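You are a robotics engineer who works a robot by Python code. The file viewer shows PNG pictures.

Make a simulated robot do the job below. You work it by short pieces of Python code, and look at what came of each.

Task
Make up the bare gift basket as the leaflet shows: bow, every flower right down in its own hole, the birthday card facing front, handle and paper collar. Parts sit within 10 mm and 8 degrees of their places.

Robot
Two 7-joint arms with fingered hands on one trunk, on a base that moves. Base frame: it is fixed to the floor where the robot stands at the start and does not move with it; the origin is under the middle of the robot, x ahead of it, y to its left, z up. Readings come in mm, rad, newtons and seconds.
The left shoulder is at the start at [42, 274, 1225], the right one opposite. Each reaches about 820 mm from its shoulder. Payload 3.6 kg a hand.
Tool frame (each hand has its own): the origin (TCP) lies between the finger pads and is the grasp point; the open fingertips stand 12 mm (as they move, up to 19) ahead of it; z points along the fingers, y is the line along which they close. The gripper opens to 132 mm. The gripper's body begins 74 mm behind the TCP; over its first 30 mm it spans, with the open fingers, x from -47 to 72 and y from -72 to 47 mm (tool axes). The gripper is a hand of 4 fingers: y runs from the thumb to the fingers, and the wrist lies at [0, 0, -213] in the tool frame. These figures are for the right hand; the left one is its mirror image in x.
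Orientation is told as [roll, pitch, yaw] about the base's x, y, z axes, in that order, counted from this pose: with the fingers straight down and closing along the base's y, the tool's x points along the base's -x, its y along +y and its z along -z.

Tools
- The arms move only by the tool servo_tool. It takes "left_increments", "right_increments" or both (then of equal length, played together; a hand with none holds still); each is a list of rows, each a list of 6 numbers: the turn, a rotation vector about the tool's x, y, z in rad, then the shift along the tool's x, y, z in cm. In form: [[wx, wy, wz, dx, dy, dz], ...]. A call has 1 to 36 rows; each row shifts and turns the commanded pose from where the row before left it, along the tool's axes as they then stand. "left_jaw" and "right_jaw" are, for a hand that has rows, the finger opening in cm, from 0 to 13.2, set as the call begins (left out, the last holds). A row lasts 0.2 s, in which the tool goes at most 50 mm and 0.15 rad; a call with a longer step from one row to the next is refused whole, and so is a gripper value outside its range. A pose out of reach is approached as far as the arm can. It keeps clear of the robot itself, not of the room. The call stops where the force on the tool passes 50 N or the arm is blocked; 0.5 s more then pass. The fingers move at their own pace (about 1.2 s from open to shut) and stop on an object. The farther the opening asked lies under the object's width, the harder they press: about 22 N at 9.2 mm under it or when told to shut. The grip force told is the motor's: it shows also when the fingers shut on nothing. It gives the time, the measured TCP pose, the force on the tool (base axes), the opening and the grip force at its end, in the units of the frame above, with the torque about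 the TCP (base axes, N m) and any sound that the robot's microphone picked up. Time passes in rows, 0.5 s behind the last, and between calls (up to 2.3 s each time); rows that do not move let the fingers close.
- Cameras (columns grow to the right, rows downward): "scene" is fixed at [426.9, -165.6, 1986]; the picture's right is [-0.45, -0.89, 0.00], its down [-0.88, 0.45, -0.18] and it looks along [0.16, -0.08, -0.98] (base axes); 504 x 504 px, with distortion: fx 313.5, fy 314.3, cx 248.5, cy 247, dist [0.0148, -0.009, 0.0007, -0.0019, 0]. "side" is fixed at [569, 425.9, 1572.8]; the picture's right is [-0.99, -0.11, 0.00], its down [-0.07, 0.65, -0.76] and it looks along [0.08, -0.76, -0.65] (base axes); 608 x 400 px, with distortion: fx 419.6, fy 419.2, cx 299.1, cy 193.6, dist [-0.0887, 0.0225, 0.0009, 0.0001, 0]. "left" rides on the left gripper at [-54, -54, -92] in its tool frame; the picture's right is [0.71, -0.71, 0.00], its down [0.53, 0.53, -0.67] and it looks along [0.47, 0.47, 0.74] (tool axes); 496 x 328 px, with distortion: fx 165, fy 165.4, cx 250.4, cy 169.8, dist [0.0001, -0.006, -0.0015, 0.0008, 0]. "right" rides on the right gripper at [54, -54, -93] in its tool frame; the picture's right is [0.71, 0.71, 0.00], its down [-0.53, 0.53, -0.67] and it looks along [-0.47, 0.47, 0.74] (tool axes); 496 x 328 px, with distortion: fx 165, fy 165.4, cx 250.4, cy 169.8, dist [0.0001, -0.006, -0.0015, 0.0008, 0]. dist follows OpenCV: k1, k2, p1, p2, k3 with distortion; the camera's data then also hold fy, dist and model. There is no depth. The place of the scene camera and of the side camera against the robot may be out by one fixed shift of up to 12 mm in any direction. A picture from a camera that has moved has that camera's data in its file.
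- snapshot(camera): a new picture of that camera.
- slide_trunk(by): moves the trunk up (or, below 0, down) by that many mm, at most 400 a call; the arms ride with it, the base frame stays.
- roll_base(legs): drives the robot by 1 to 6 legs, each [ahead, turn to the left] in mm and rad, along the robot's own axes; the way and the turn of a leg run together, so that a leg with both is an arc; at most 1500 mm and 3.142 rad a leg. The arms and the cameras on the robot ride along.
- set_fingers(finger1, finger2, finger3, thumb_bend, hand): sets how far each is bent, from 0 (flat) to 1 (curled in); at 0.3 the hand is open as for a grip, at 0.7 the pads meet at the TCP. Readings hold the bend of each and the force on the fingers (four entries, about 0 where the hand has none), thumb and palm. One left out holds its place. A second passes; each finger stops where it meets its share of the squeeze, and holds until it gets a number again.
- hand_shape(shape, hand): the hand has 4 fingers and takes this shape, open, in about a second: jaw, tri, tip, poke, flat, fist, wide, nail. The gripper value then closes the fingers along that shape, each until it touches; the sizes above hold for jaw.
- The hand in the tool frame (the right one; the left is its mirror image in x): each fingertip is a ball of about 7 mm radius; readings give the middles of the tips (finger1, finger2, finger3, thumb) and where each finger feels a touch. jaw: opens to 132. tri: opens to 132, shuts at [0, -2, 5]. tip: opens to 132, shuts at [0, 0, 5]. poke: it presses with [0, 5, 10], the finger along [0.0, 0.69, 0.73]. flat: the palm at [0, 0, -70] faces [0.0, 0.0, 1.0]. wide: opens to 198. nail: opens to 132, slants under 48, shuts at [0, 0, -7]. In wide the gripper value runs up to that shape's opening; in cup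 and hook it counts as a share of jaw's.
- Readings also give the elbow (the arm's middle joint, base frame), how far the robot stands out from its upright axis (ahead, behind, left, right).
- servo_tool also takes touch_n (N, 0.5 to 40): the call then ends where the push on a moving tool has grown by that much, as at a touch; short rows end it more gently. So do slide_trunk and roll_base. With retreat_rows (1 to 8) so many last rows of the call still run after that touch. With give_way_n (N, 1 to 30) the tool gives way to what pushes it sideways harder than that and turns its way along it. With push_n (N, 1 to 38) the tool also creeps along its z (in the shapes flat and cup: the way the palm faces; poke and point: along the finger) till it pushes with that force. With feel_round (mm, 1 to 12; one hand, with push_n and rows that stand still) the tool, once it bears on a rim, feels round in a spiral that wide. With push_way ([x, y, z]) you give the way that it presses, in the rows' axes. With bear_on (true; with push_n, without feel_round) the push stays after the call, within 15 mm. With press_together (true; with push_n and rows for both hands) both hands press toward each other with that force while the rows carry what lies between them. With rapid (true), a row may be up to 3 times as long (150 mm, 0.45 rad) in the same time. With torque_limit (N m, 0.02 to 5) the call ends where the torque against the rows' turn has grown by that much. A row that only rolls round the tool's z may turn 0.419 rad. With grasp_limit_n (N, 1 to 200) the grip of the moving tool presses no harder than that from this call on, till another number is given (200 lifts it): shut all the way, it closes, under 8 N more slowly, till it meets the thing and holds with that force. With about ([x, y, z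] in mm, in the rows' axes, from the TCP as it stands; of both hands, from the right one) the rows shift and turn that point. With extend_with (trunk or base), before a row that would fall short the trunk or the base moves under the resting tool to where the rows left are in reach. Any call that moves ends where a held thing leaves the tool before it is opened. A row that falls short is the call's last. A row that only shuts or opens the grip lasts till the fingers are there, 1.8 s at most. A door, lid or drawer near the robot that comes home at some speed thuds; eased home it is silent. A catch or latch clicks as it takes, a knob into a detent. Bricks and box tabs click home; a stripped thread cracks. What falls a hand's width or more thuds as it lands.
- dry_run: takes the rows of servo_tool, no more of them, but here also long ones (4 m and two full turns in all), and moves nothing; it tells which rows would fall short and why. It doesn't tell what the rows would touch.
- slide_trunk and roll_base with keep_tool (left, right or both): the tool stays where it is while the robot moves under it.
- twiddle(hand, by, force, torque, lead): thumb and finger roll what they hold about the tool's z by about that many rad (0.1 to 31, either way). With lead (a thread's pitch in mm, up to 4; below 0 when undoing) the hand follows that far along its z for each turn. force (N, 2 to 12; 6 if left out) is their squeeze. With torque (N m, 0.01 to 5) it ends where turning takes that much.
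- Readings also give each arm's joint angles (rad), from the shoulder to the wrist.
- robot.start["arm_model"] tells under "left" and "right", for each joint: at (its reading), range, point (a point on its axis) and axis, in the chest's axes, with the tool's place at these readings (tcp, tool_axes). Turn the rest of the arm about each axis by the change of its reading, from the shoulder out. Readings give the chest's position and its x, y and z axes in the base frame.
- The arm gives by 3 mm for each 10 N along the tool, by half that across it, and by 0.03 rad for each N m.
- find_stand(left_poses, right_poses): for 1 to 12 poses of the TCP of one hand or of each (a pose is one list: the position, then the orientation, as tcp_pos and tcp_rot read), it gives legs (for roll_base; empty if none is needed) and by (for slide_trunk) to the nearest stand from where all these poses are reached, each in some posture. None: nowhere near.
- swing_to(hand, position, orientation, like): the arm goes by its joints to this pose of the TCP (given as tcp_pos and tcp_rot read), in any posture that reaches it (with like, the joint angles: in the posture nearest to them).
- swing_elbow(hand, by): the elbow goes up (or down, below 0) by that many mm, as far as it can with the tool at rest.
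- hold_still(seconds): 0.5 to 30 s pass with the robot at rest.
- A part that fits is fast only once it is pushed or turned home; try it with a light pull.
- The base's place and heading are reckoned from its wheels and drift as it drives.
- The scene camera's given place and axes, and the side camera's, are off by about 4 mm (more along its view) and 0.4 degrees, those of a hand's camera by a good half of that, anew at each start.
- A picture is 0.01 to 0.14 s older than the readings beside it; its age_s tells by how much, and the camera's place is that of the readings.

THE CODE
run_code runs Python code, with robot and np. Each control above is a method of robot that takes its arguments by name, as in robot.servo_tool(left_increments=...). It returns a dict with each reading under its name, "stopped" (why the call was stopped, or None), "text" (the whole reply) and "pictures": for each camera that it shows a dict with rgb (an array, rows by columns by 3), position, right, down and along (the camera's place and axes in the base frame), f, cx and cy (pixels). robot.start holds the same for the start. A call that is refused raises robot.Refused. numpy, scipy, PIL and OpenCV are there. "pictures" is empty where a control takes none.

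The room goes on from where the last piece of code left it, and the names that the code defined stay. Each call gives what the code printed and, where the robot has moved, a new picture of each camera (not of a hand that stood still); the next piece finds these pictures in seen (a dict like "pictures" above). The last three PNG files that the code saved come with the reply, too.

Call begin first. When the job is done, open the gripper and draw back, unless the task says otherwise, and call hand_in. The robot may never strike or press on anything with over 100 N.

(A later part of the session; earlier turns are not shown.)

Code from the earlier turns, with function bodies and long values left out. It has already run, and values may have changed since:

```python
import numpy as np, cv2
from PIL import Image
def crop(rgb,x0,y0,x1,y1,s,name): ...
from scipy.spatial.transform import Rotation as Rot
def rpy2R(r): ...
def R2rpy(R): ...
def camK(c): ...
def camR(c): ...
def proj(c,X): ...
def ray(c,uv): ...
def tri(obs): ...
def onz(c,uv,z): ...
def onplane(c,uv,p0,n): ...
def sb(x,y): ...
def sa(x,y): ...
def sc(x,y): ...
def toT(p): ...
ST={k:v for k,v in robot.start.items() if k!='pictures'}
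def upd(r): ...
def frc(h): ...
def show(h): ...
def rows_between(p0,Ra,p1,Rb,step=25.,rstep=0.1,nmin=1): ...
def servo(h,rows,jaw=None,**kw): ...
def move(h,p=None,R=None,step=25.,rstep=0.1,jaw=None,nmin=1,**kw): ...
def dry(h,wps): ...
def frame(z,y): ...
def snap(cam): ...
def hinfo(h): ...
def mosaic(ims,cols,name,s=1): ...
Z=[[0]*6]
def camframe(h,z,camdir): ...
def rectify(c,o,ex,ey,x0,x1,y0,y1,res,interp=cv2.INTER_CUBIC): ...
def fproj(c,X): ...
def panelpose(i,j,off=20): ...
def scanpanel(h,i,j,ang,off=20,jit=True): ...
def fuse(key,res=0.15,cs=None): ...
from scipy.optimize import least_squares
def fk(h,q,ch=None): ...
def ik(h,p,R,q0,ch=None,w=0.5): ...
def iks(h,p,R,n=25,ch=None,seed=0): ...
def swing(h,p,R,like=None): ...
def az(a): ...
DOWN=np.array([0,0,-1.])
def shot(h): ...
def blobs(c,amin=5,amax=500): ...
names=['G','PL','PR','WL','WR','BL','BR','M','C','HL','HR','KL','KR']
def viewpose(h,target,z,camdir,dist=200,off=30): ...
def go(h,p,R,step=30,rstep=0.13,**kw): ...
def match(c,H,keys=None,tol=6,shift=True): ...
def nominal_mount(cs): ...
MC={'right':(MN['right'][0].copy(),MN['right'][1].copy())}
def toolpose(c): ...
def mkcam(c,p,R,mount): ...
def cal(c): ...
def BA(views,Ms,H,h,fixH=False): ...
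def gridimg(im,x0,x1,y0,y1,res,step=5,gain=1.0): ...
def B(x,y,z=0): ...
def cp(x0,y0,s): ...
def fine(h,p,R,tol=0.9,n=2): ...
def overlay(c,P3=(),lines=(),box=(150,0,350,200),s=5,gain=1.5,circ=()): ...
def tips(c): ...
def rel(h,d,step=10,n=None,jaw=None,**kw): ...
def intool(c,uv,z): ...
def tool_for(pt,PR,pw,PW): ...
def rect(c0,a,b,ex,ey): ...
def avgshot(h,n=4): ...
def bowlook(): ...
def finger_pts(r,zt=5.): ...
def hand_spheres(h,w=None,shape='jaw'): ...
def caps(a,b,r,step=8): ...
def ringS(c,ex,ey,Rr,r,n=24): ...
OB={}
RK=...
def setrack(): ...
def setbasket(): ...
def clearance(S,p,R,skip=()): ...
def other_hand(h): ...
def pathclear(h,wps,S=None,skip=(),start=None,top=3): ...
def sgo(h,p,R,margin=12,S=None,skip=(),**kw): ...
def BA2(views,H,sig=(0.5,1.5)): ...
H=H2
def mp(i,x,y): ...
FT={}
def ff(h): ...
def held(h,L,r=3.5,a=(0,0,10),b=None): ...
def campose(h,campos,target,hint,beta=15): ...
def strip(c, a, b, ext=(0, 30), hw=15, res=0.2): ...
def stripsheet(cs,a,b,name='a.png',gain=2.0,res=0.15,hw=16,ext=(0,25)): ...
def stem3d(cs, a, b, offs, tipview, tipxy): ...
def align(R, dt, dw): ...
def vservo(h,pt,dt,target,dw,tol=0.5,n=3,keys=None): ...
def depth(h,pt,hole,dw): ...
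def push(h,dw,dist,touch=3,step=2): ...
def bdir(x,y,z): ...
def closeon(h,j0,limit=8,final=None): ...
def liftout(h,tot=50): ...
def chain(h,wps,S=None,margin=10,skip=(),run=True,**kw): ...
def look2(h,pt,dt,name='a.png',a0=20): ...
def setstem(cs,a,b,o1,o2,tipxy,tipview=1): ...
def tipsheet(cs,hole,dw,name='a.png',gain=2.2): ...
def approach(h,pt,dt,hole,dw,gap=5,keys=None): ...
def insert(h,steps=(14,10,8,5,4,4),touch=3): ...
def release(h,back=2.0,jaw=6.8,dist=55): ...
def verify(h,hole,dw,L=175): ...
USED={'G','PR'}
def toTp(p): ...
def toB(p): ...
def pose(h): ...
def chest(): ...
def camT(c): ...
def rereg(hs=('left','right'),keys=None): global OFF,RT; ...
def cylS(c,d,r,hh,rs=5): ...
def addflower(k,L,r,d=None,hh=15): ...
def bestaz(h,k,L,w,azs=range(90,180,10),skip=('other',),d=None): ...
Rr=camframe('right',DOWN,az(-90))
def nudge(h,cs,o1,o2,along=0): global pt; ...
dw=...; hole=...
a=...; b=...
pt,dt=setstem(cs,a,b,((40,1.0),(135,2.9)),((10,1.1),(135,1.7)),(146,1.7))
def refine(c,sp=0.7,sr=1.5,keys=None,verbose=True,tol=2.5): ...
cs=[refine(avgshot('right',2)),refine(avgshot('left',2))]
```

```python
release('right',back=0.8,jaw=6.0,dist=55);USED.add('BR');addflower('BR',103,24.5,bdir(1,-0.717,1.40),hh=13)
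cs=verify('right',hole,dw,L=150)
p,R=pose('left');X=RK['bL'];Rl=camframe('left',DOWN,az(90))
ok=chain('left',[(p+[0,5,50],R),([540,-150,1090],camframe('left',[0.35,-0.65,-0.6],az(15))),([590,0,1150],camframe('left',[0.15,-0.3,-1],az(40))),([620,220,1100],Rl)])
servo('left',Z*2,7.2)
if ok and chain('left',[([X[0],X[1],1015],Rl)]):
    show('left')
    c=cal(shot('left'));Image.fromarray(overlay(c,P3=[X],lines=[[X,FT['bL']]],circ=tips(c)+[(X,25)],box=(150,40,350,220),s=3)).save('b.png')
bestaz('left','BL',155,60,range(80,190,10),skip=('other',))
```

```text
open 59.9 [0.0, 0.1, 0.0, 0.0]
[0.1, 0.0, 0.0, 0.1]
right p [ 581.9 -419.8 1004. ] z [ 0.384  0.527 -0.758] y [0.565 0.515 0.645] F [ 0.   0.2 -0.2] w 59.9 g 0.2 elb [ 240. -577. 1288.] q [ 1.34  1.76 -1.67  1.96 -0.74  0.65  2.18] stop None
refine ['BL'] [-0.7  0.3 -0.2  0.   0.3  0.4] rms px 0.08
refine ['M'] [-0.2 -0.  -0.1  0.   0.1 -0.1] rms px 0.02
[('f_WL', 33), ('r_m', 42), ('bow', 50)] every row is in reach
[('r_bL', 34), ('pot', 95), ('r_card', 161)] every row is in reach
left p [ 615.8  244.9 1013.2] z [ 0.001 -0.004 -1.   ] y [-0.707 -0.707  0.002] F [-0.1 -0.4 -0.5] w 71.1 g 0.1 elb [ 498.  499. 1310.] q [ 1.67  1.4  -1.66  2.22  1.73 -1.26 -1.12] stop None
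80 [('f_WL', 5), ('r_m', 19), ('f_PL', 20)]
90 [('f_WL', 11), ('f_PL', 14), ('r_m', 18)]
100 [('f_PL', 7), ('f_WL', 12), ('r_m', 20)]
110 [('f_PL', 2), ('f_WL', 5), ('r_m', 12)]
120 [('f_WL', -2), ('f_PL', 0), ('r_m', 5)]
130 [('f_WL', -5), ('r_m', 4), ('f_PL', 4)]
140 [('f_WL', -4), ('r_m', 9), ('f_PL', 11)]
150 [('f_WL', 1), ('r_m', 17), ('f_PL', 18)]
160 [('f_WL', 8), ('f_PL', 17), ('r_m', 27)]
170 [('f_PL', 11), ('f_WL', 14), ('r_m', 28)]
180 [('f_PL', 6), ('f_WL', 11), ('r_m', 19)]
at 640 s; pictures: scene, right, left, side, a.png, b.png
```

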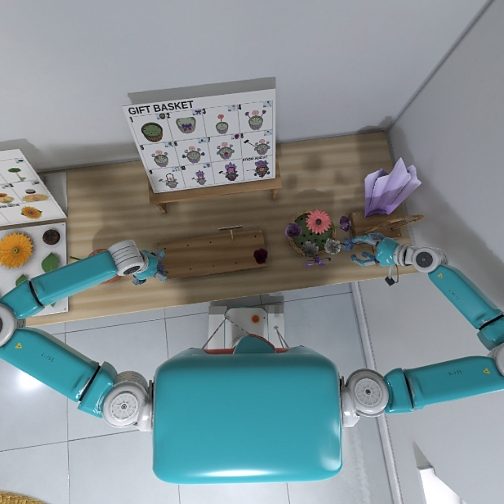

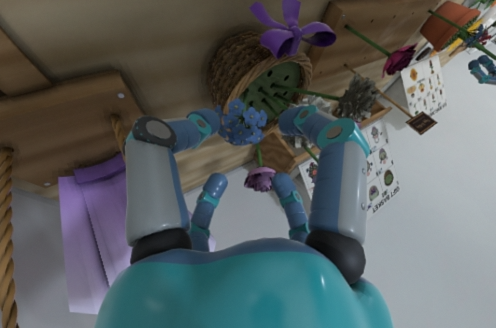

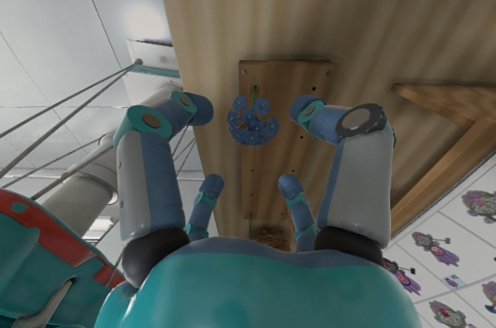

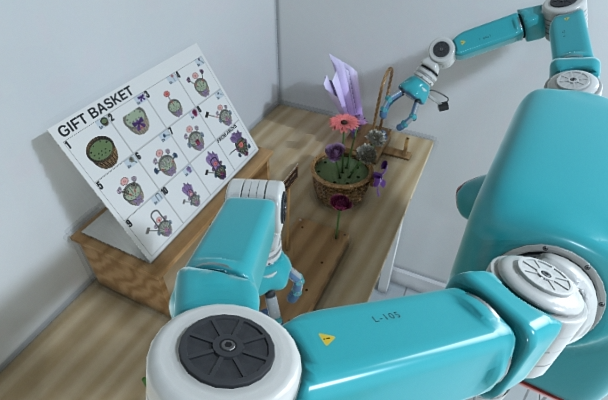

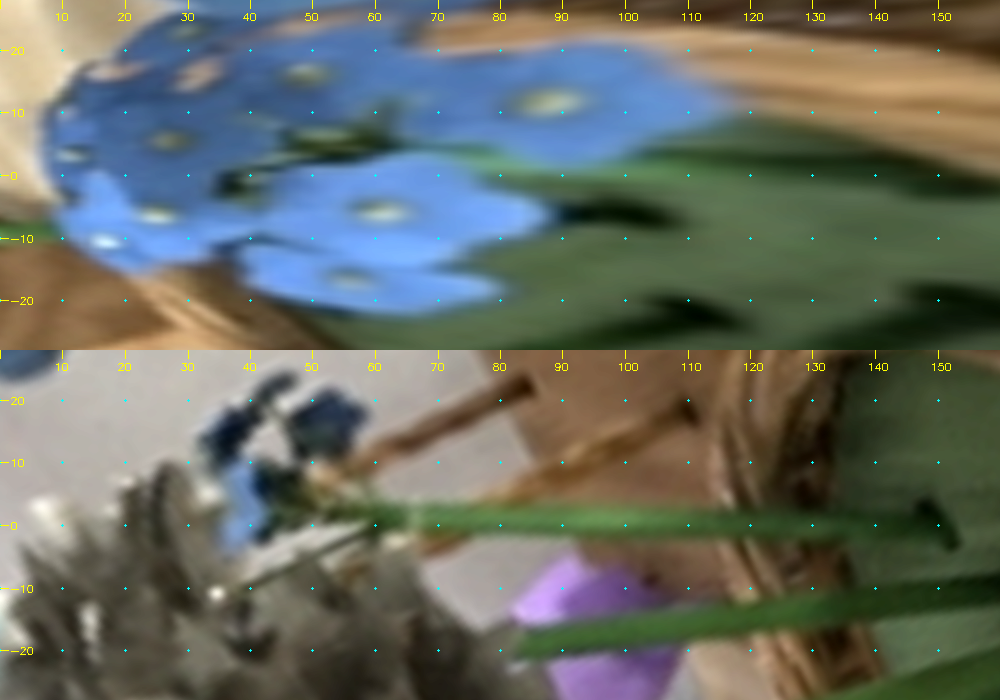

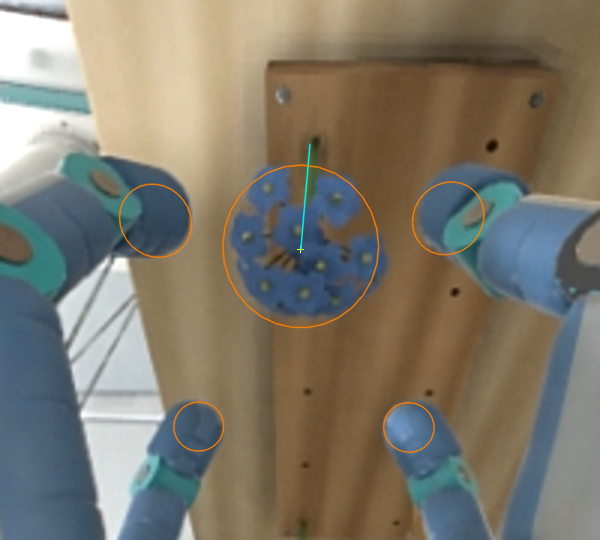

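```python
rel('left',np.array([617.5,241.5,995])-c['p'],step=5,touch_n=2)
rel('left',[0,0,-35],step=4,touch_n=2);show('left');print(ff('left'))
closeon('left',5.2,limit=10)
L0=pose('left')[0][2]-807.5;print(L0)
if min(ff('left'))>2 and liftout('left'):
    OB.pop('r_bL');RK.pop('bL')
    pt=np.array([0,0,L0]);dt=np.array([0,0,1.]);S=held('left',L0)
    hole=H['BL'];dw=-bdir(-1,-0.717,1.48)
    pO,RO=campose('right',[530,-480,1000],hole-dw*45,[1,0,0],12);print(pO,RO[:,2])
    p,R=pose('right')
    chain('right',[(p+[-45,-20,40],R)]);servo('right',Z*2,0.6)
    chain('right',[([510,-410,1040],camframe('right',[0.4,0.6,-0.65],az(-90))),(pO+[-10,-10,40],RO),(pO,RO)],run=False)
    Rt=camframe('left',dw,az(168));ph=hole-dw*25-Rt@pt+[0,0,10]
    wp=[([610,235,1070],Rl),([560,50,1130],camframe('left',[0.1,-0.1,-1],az(130))),([535,-90,1140],camframe('left',[0.25,-0.3,-1],az(160))),(ph-dw*40+[0,0,10],Rt),(ph,Rt)]
    chain('left',wp+[(hole+dw*47-Rt@pt,Rt)],hand_spheres('left',56),run=False);chain('left',wp,S,run=False)
```

```text
left p [616.6 243.  960.1] z [-0.002 -0.004 -1.   ] y [-0.707 -0.707  0.004] F [ 0.1  0.3 -0.4] w 71.1 g 0.1 elb [ 514.  489. 1289.] q [ 1.58  1.33 -1.74  2.2   1.59 -1.16 -1.07] stop None
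[0.0, 0.0, 0.0, 0.0]
5.2 51.6 [0.0, 0.0, 0.1, 0.0]  [1.2 0.5 0.9]
4.6 47.0 [4.5, 4.4, 4.4, 4.2] [[-25.1, -0.1, 3.8], [0.9, 23.6, 4.4], [23.9, 0.8, 4.7], [-1.9, -24.6, 4.8]] [0.9 0.1 0. ]
hold 47.0 [7.5, 7.4, 7.6, 7.2] [[-25.3, -0.6, 3.6], [0.8, 23.7, 3.9], [24.1, 1.5, 3.4], [-1.9, -25.0, 5.7]] [ 0.6  0.8 -1.2]
152.70000000000005
[616.8 241.3 972.5] [ 0.1  0.3 -1. ] [7.4, 7.4, 7.5, 7.3] 47.0
[616.4 242.4 986. ] [-0.1  0.3 -0.9] [7.5, 7.3, 7.7, 7.4] 47.0
[ 617.8  242.4 1010.1] [-0.4 -0.4  0.1] [7.5, 7.4, 7.6, 7.2] 47.0
[ 518.604 -366.089  959.055] [ 0.545  0.789 -0.285]
[('f_PR', 42), ('f_WR', 44), ('f_BR', 44)] every row is in reach
[('f_BR', 41), ('f_WR', 48), ('bow', 51)] every row is in reach
[('f_PL', 10), ('f_WL', 10), ('r_m', 29)] every row is in reach
[('rim', 8), ('table', 24), ('f_WL', 24)] every row is in reach
at 653 s; pictures: scene, right, left, side
```

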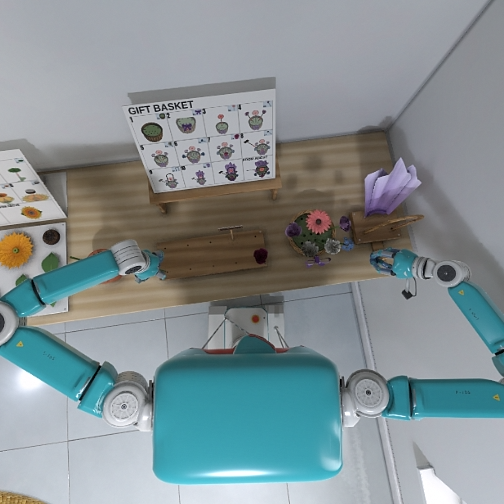

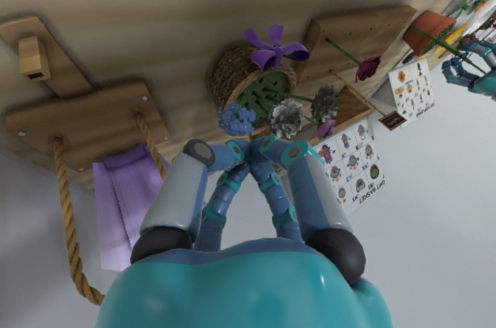

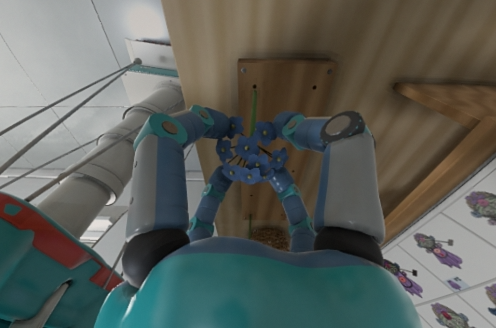

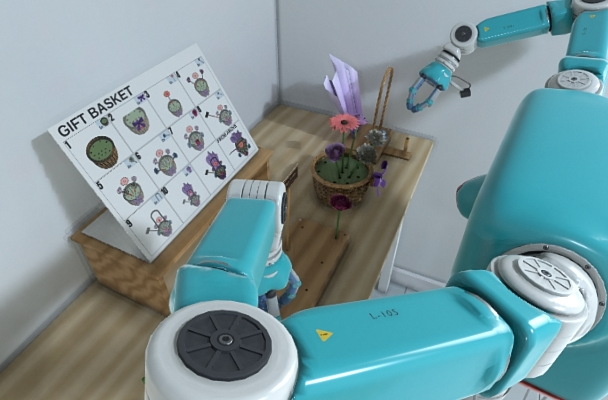

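```python
pO,RO=campose('right',[485,-455,1005],hole-dw*45,[1,-0.5,0],12);print(pO,RO[:,2])
ok=chain('right',[([500,-410,1040],camframe('right',[0.45,0.55,-0.65],az(-100))),(pO+[-10,-10,40],RO),(pO,RO)]);show('right')
if ok and chain('left',wp,S,margin=6):
    show('left');cs,a,b=look2('left',pt,dt)
```

```text
[ 496.273 -340.17   966.674] [ 0.684  0.656 -0.32 ]
[('f_WR', 62), ('bow', 65), ('f_BR', 73)] every row is in reach
right p [ 496.6 -340.9  966.2] z [ 0.682  0.659 -0.319] y [-0.612  0.275 -0.741] F [-0.4  0.2 -0.4] w 6.1 g 0.0 elb [ 234. -580. 1282.] q [ 1.47  1.75 -2.48  2.28  1.11  0.64 -2.56] stop None
[('rim', 8), ('f_WL', 24), ('table', 24)] every row is in reach
left p [ 582.3 -166.3 1023.4] z [ 0.359 -0.526 -0.771] y [ 0.521 -0.572  0.633] F [ 0.5 -0.2  0. ] w 46.9 g 9.9 elb [ 570.  180. 1340.] q [ 2.02  0.35 -1.76  1.93  0.98 -0.77  1.68] stop None
refine ['M'] [-0.3  0.1 -0.3  0.2  0.3 -0.2] rms px 0.05
refine ['BL', 'C', 'HL'] [-1.   0.2 -0.2 -0.   0.6 -0. ] rms px 1.24
at 669 s; pictures: scene, right, left, side, a.png
```

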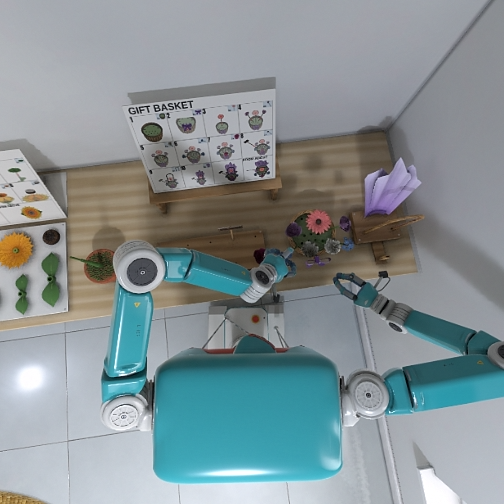

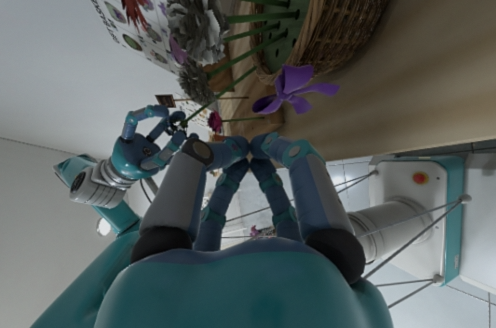

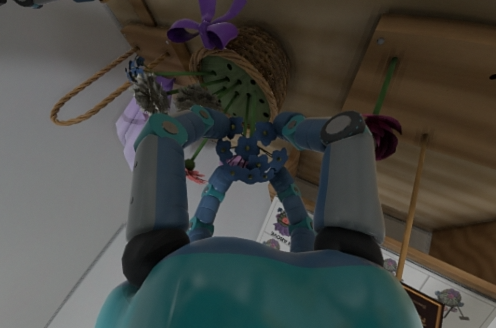

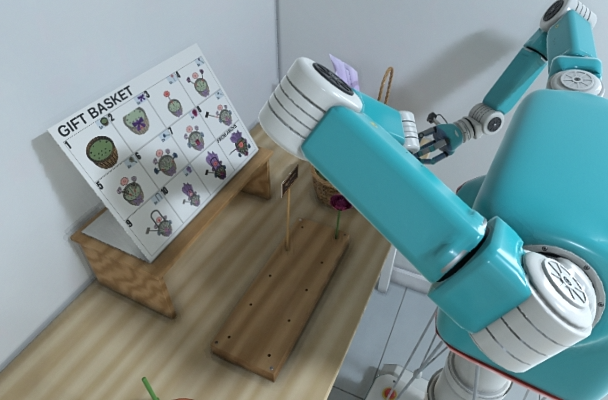

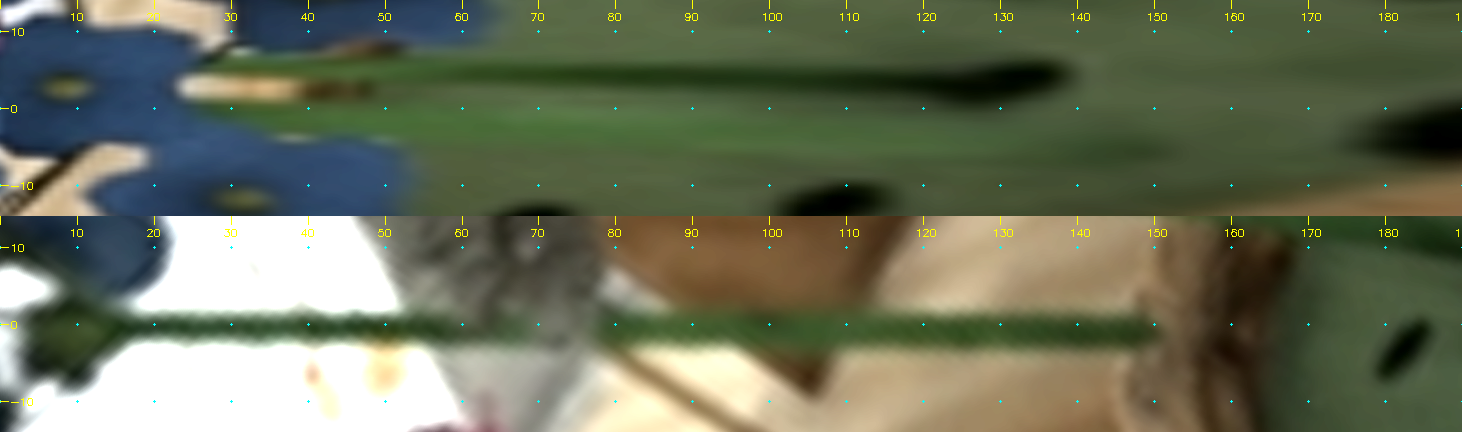

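```python
pt,dt=setstem(cs,a,b,((40,-1.5),(145,-5.3)),((20,-0.4),(140,-0.9)),(151,-1.0))
vservo('left',pt,dt,hole-dw*12+[0,0,4],dw,tol=1.5,n=1)
cs=approach('left',pt,dt,hole,dw,gap=6)
```

```text
pt [  4.767  -2.97  154.148] dt [ 0.033 -0.018  0.999]
 err [  2.92 -12.38 -11.01] lat 5.0 ang 2.39
 err [ 0.15  0.1  -0.32] lat 0.28 ang 0.19
 err [ 2.32 -2.96 -8.92] lat 2.83 ang 0.19
 err [-0.24  0.28 -0.24] lat 0.44 ang 0.19
refine ['M', 'HR'] [-1.3 -0.4 -0.4  0.1  0.5 -1.3] rms px 0.56
refine ['BL', 'C', 'HL'] [-1.1  0.3 -0.1  0.1  0.4  0.2] rms px 1.14
at 671 s; pictures: scene, left, side, a.png
```

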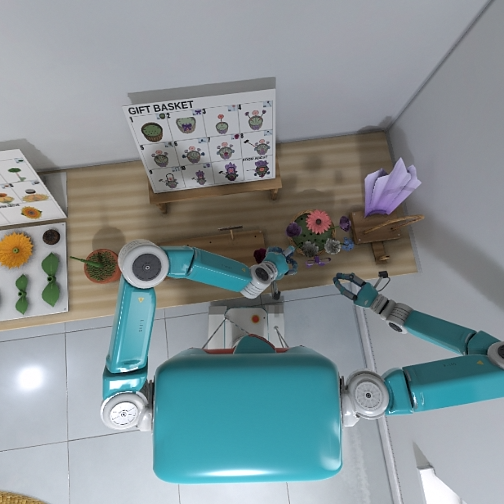

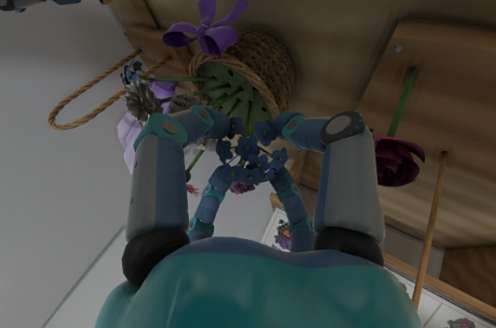

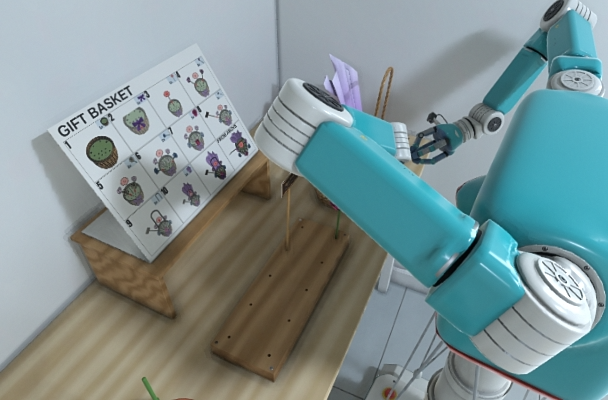

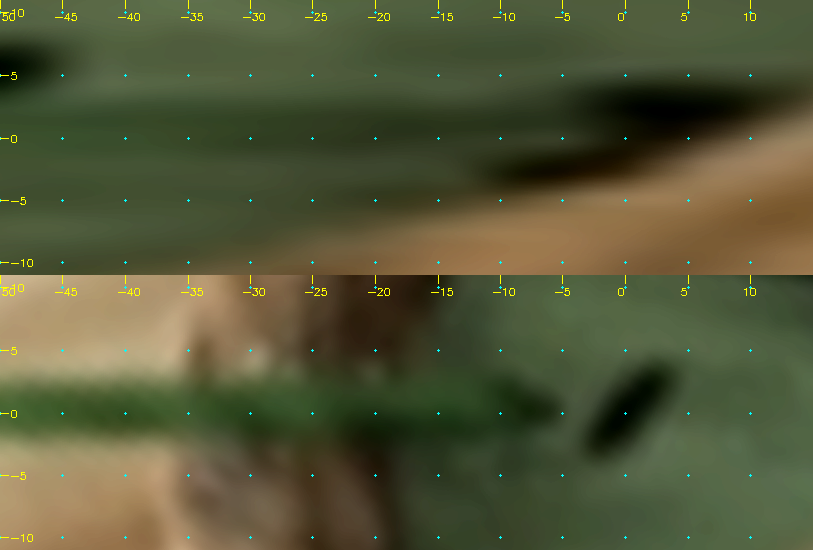

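```python
insert('left',steps=(14,10,10,8,4,3,2,2,2))
```

```text
depth,lat [8.1 2.5] Fax 0.2 F [-0.1 -0.   0.2] ff [7.9, 7.8, 8.2, 7.7] w 47.0  []
depth,lat [17.7  3.2] Fax -0.2 F [ 0.2 -0.2 -0.1] ff [7.9, 7.8, 8.2, 7.7] w 47.0  []
depth,lat [28.1  1.6] Fax -0.4 F [-0.8 -0.3 -0.7] ff [7.9, 7.9, 8.5, 7.7] w 47.0  []
depth,lat [37.2  2.8] Fax -0.6 F [ 0. -1.  0.] ff [7.9, 7.9, 8.1, 7.7] w 47.0  []
depth,lat [40.1  2.5] Fax 0.8 F [-0.4 -0.1  1. ] ff [8.1, 7.9, 8.4, 7.8] w 47.0  []
depth,lat [44.  2.] Fax 0.3 F [-0.3 -0.2  0.4] ff [8.0, 7.8, 8.2, 7.7] w 47.0  []
depth,lat [45.2  1.1] Fax 0.3 F [-0.2  0.3  0. ] ff [8.0, 7.9, 8.3, 7.8] w 47.0  []
depth,lat [46.7  2.6] Fax 1.6 F [-0.3  0.8  1.3] ff [8.0, 8.1, 8.7, 8.0] w 47.0  []
depth,lat [46.9  2.7] Fax 2.6 F [-1.2  1.7  1.6] ff [8.4, 8.0, 8.6, 7.9] w 47.0 stopped in row 2 (left hand): the force on the tool changed by as much []
mean F [-0.97  1.68  2.1 ] axial 2.85 T [-0.03 -0.03  0.01] [[-24.6, -1.0, 4.0], [1.0, 24.2, 4.0], [24.3, 1.3, 4.4], [-1.2, -25.3, 3.7]]
at 683 s; pictures: scene, left, side
```

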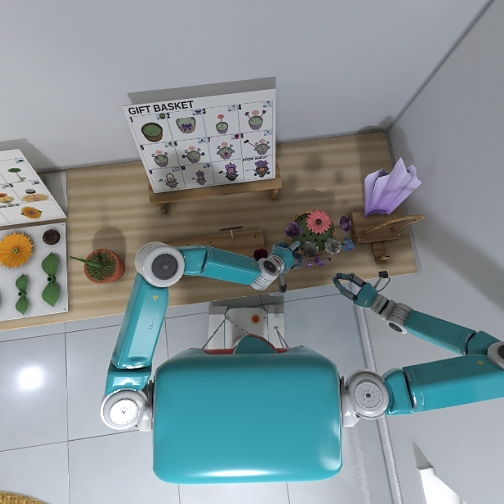

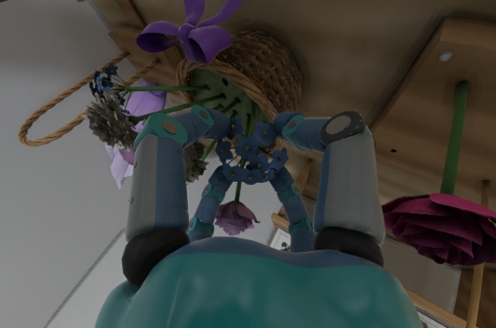

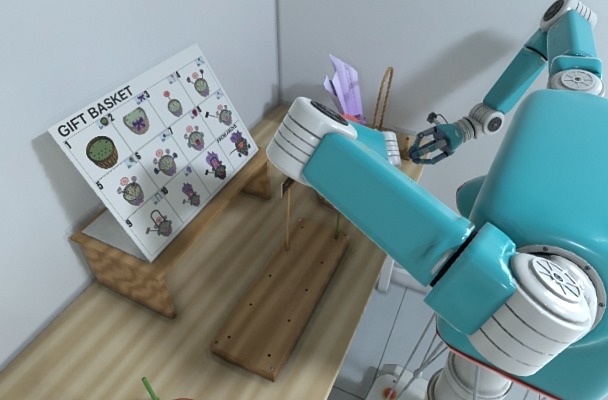

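```python
release('left',back=1.0,jaw=6.0,dist=55);USED.add('BL');addflower('BL',103,24.5,bdir(-1,-0.717,1.40),hh=13)
cs=verify('left',hole,dw,L=150)
p,R=pose('left')
chain('left',[(p-dw*50,R),([560,20,1150],camframe('left',[0.15,-0.25,-1],az(120))),([610,200,1160],camframe('left',[0.05,-0.1,-1],az(70)))]);show('left')
bestaz('right','M',150,58,range(-155,-110,5),skip=('other',))
X=RK['m'];p,R=pose('right')
wp=[(p+[-10,-20,70],R),([510,-330,1120],camframe('right',[0.25,0.25,-1],az(-70))),([580,-130,1120],Rr),([X[0],X[1],1080],Rr),([X[0],X[1],1015],Rr)]
chain('right',wp,hand_spheres('right',72),run=False)
```

```text
open 59.7 [0.0, 0.0, 0.1, 0.0]
[0.1, 0.0, 0.1, 0.0]
left p [ 589.7 -176.5 1003.7] z [ 0.347 -0.559 -0.753] y [ 0.515 -0.558  0.651] F [-0.3 -0.7 -0.3] w 59.7 g 0.0 elb [ 582.  182. 1312.] q [ 1.92  0.33 -1.76  1.89  0.88 -0.76  1.68] stop None
refine ['M', 'HR'] [-0.8 -0.1 -0.9  0.3  0.5 -1.1] rms px 0.43
refine ['C', 'HL'] [-0.1 -0.1 -0.1 -0.1  0.2 -0.3] rms px 1.07
[('r_m', 38), ('f_PL', 38), ('f_BL', 44)] every row is in reach
left p [ 610.   200.9 1160.4] z [ 0.049 -0.097 -0.994] y [-0.907 -0.422 -0.003] F [ 0.2 -0.3 -0.1] w 59.7 g 0.1 elb [ 471.  483. 1378.] q [ 2.07  1.41 -1.63  2.13  2.09 -1.4  -1.5 ] stop None
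-155 [('f_WR', -1), ('f_WL', 8), ('bow', 30)]
-150 [('f_WR', 2), ('f_WL', 11), ('bow', 30)]
-145 [('f_WR', 6), ('f_WL', 8), ('bow', 30)]
-140 [('f_WL', 5), ('f_WR', 9), ('bow', 30)]
-135 [('f_WL', 2), ('f_WR', 11), ('bow', 30)]
-130 [('f_WL', -1), ('f_WR', 8), ('bow', 30)]
-125 [('f_WL', -3), ('f_WR', 6), ('bow', 30)]
-120 [('f_WL', -5), ('f_WR', 3), ('bow', 30)]
-115 [('f_WL', -8), ('f_WR', 0), ('bow', 30)]
[('r_card', 31), ('r_m', 38), ('f_WR', 45)] right hand would fall short: row 8, 9, 10, 11 (row 8: joint 2 at its end (1 is at the shoulder); short by 29.0 mm and 0.07 rad; another posture of the arm reaches the last pose; with extend_with the robot looks for a place from which the rows are in
at 695 s; pictures: scene, left, side, a.png
```

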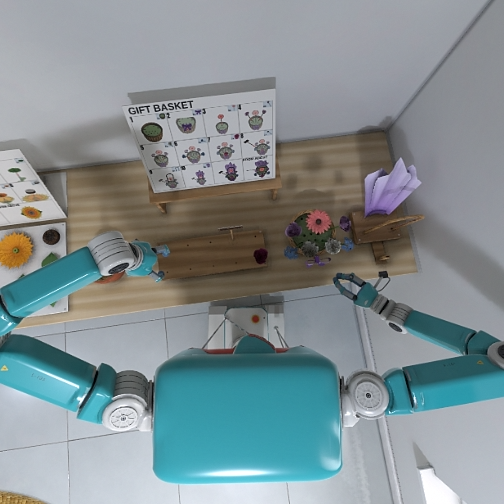

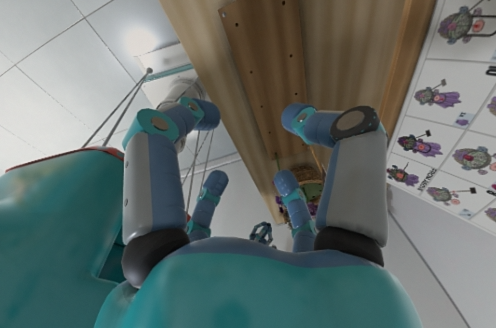

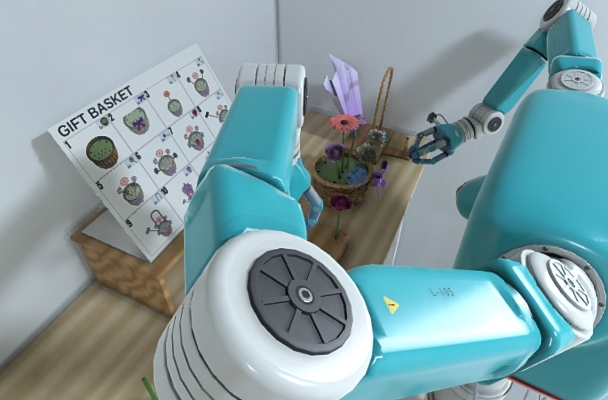

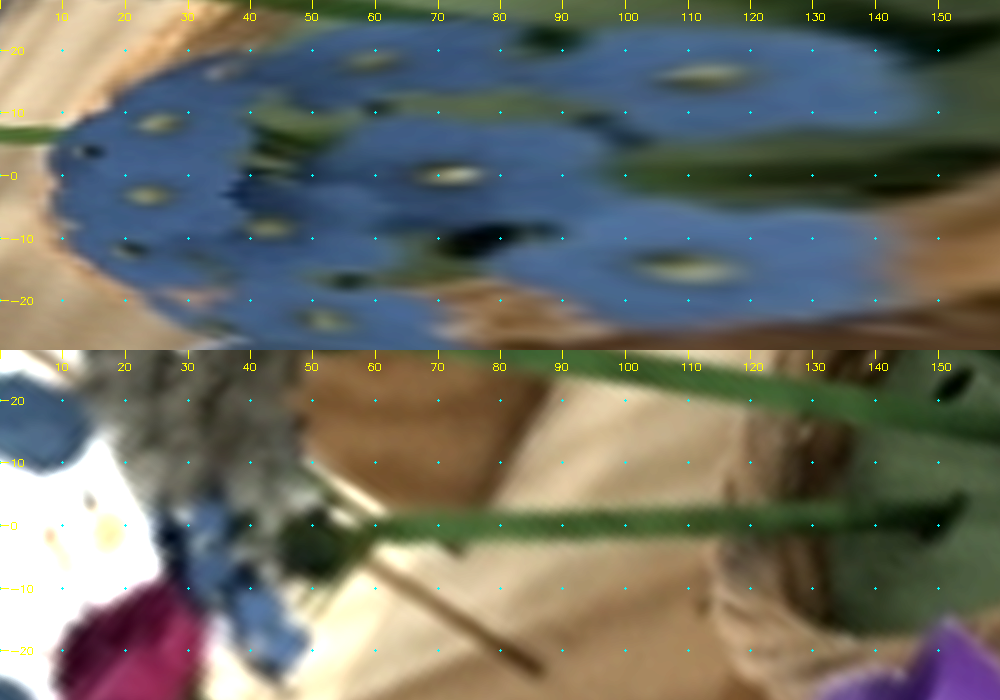

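```python
r=upd(robot.roll_base(legs=[[-110,0]]));print(r['stopped'],ST['robot x, y, heading'],chest()[0]);show('right');show('left')
p,R=pose('right')
wp=[([470,-350,1030],R),([540,-340,1120],camframe('right',[0.35,0.25,-1],az(-50))),([640,-330,1130],camframe('right',[0.15,0.05,-1],az(0)))]
if chain('right',wp):
    servo('right',Z*2,9.0);show('right')
    c=cal(shot('right'));Image.fromarray(overlay(c,P3=[H[k] for k in names],box=(190,20,330,160),s=6,gain=2)).save('a.png');print(blobs(c))
```

```text
None [110.0, -14.3, -0.478] [ 109.391   21.971 1199.3  ]
right p [ 386.1 -324.4  966.1] z [ 0.684  0.657 -0.317] y [-0.61   0.276 -0.743] F [-0.2 -0.4 -0.1] w 6.1 g 0.0 elb [ 127. -564. 1279.] q [ 1.47  1.74 -2.48  2.28  1.11  0.64 -2.56] stop None
left p [ 499.7  215.8 1160.3] z [ 0.048 -0.096 -0.994] y [-0.907 -0.422 -0.003] F [0.4 0.7 0.4] w 59.7 g 0.1 elb [ 363.  497. 1381.] q [ 2.07  1.41 -1.63  2.13  2.09 -1.4  -1.5 ] stop None
[('f_G', 70), ('f_WR', 89), ('f_PR', 100)] every row is in reach
right p [ 640.8 -331.6 1130.6] z [ 0.148  0.052 -0.988] y [-0.704 -0.696 -0.142] F [-0.4 -0.   0.4] w 88.7 g 0.0 elb [ 334. -418. 1375.] q [ 2.04  0.96 -2.01  1.26 -0.93  1.24 -0.42] stop None
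[[226.017  36.569  20.24 ]
 [253.85   36.636  22.271]]
at 704 s; pictures: scene, right, left, side, a.png
```

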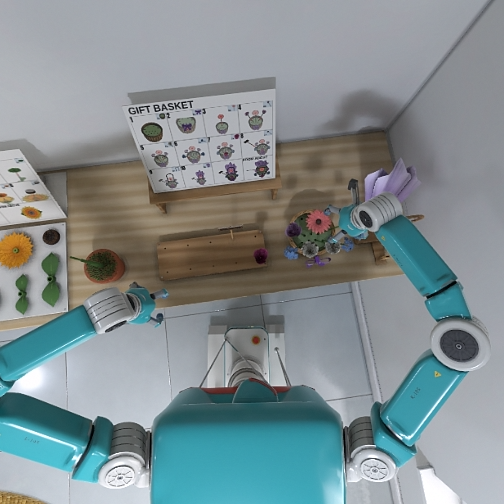

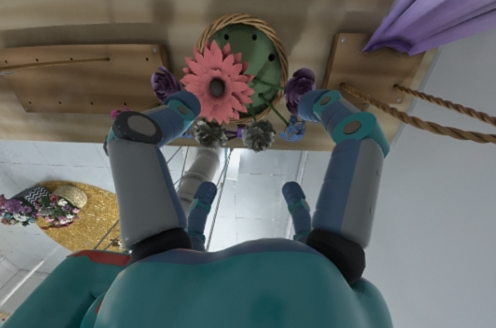

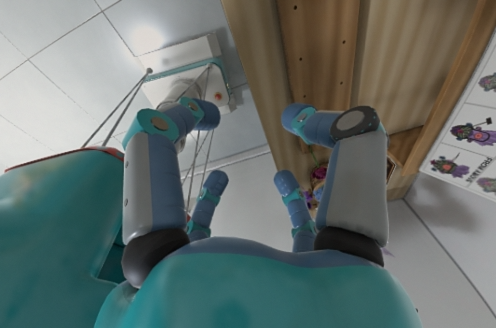

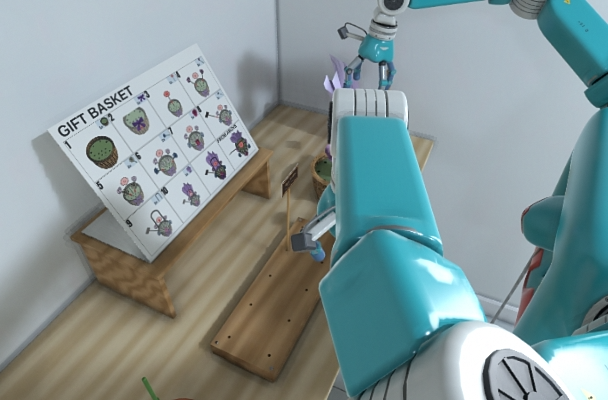

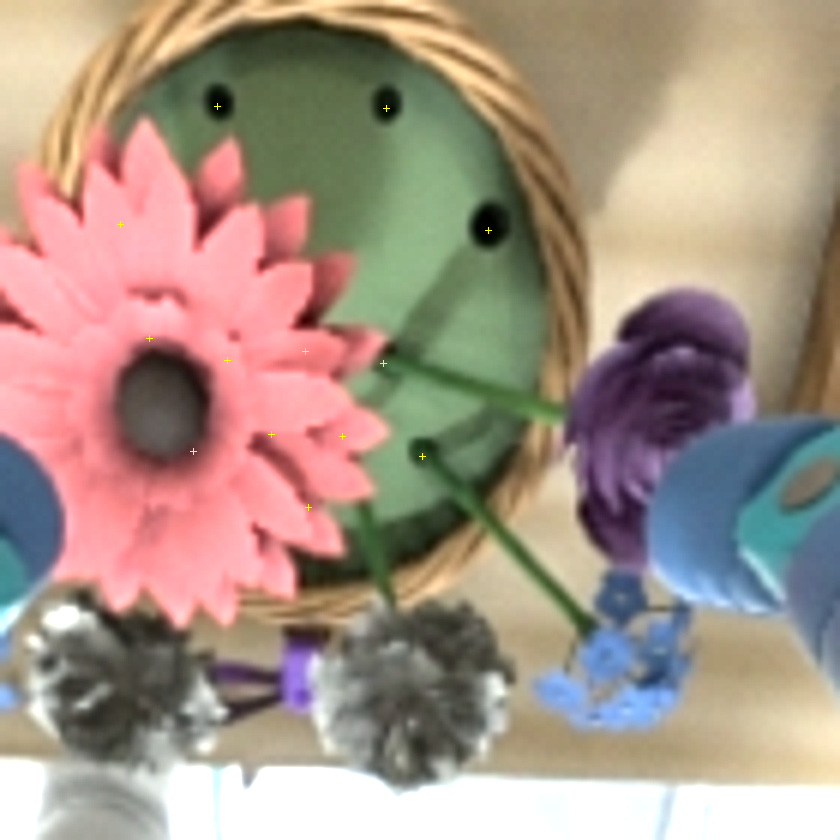

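```python
def blobs(c,amin=4,amax=600,gmin=0.62):
    im=c['rgb'].astype(np.float32);g=im[...,1]
    bg=cv2.morphologyEx(cv2.GaussianBlur(g,(0,0),0.7),cv2.MORPH_CLOSE,cv2.getStructuringElement(cv2.MORPH_ELLIPSE,(19,19)))
    m=(g/np.maximum(bg,1)<0.45).astype(np.uint8)
    n,lab,st,cen=cv2.connectedComponentsWithStats(m);out=[]
    for k in range(1,n):
        if not amin<=st[k,4]<=amax or st[k,4]<0.5*st[k,2]*st[k,3]: continue
        mk=(lab==k).astype(np.uint8)
        d1=cv2.dilate(mk,np.ones((3,3),np.uint8));d3=cv2.dilate(mk,np.ones((7,7),np.uint8));ring=(d3>0)&(d1==0)
        px=im[ring];gr=(px[:,1]>px[:,0]*1.06)&(px[:,1]>px[:,2]*1.12)
        if gr.mean()<gmin: continue
        b=np.median(g[ring]);lo=np.percentile(g[mk>0],20)
        w=np.clip((b-g)/(b-lo),0,1)*d1;w[w<0.3]=0
        ys,xs=np.nonzero(w);ww=w[ys,xs]
        out.append((np.sum(xs*ww)/ww.sum(),np.sum(ys*ww)/ww.sum(),ww.sum()))
    return np.array(out).reshape(-1,3)
rereg(('right',))
X=RK['m'];servo('right',Z*2,7.2)
wp=[([590,-200,1130],camframe('right',[0.1,0.05,-1],az(-60))),([X[0],X[1],1090],Rr),([X[0],X[1],1010],Rr)]
if chain('right',wp):
    show('right')
    c=cal(shot('right'));Image.fromarray(overlay(c,P3=[X],lines=[[X,[X[0]+4,X[1],835]]],circ=tips(c)+[(X,25)],box=(150,40,350,220),s=3)).save('b.png')
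```

```text
[['KL', 'KR']]
shift mm,mrad [-1.2  0.6 -4.1] rest [-0.   0.   0.1  0.1 -0.1 -0. ] cost 0.9
[('r_card', 31), ('r_m', 34), ('f_PL', 51)] every row is in reach
right p [ 613.4 -100.  1010.9] z [ 0.001 -0.    -1.   ] y [-0.705  0.709 -0.001] F [ 0.6 -0.2 -0.8] w 71.6 g 0.0 elb [ 391. -247. 1355.] q [ 2.09  0.34 -2.23  1.22 -0.61  1.02  1.43] stop None
at 711 s; pictures: scene, right, side, b.png
```

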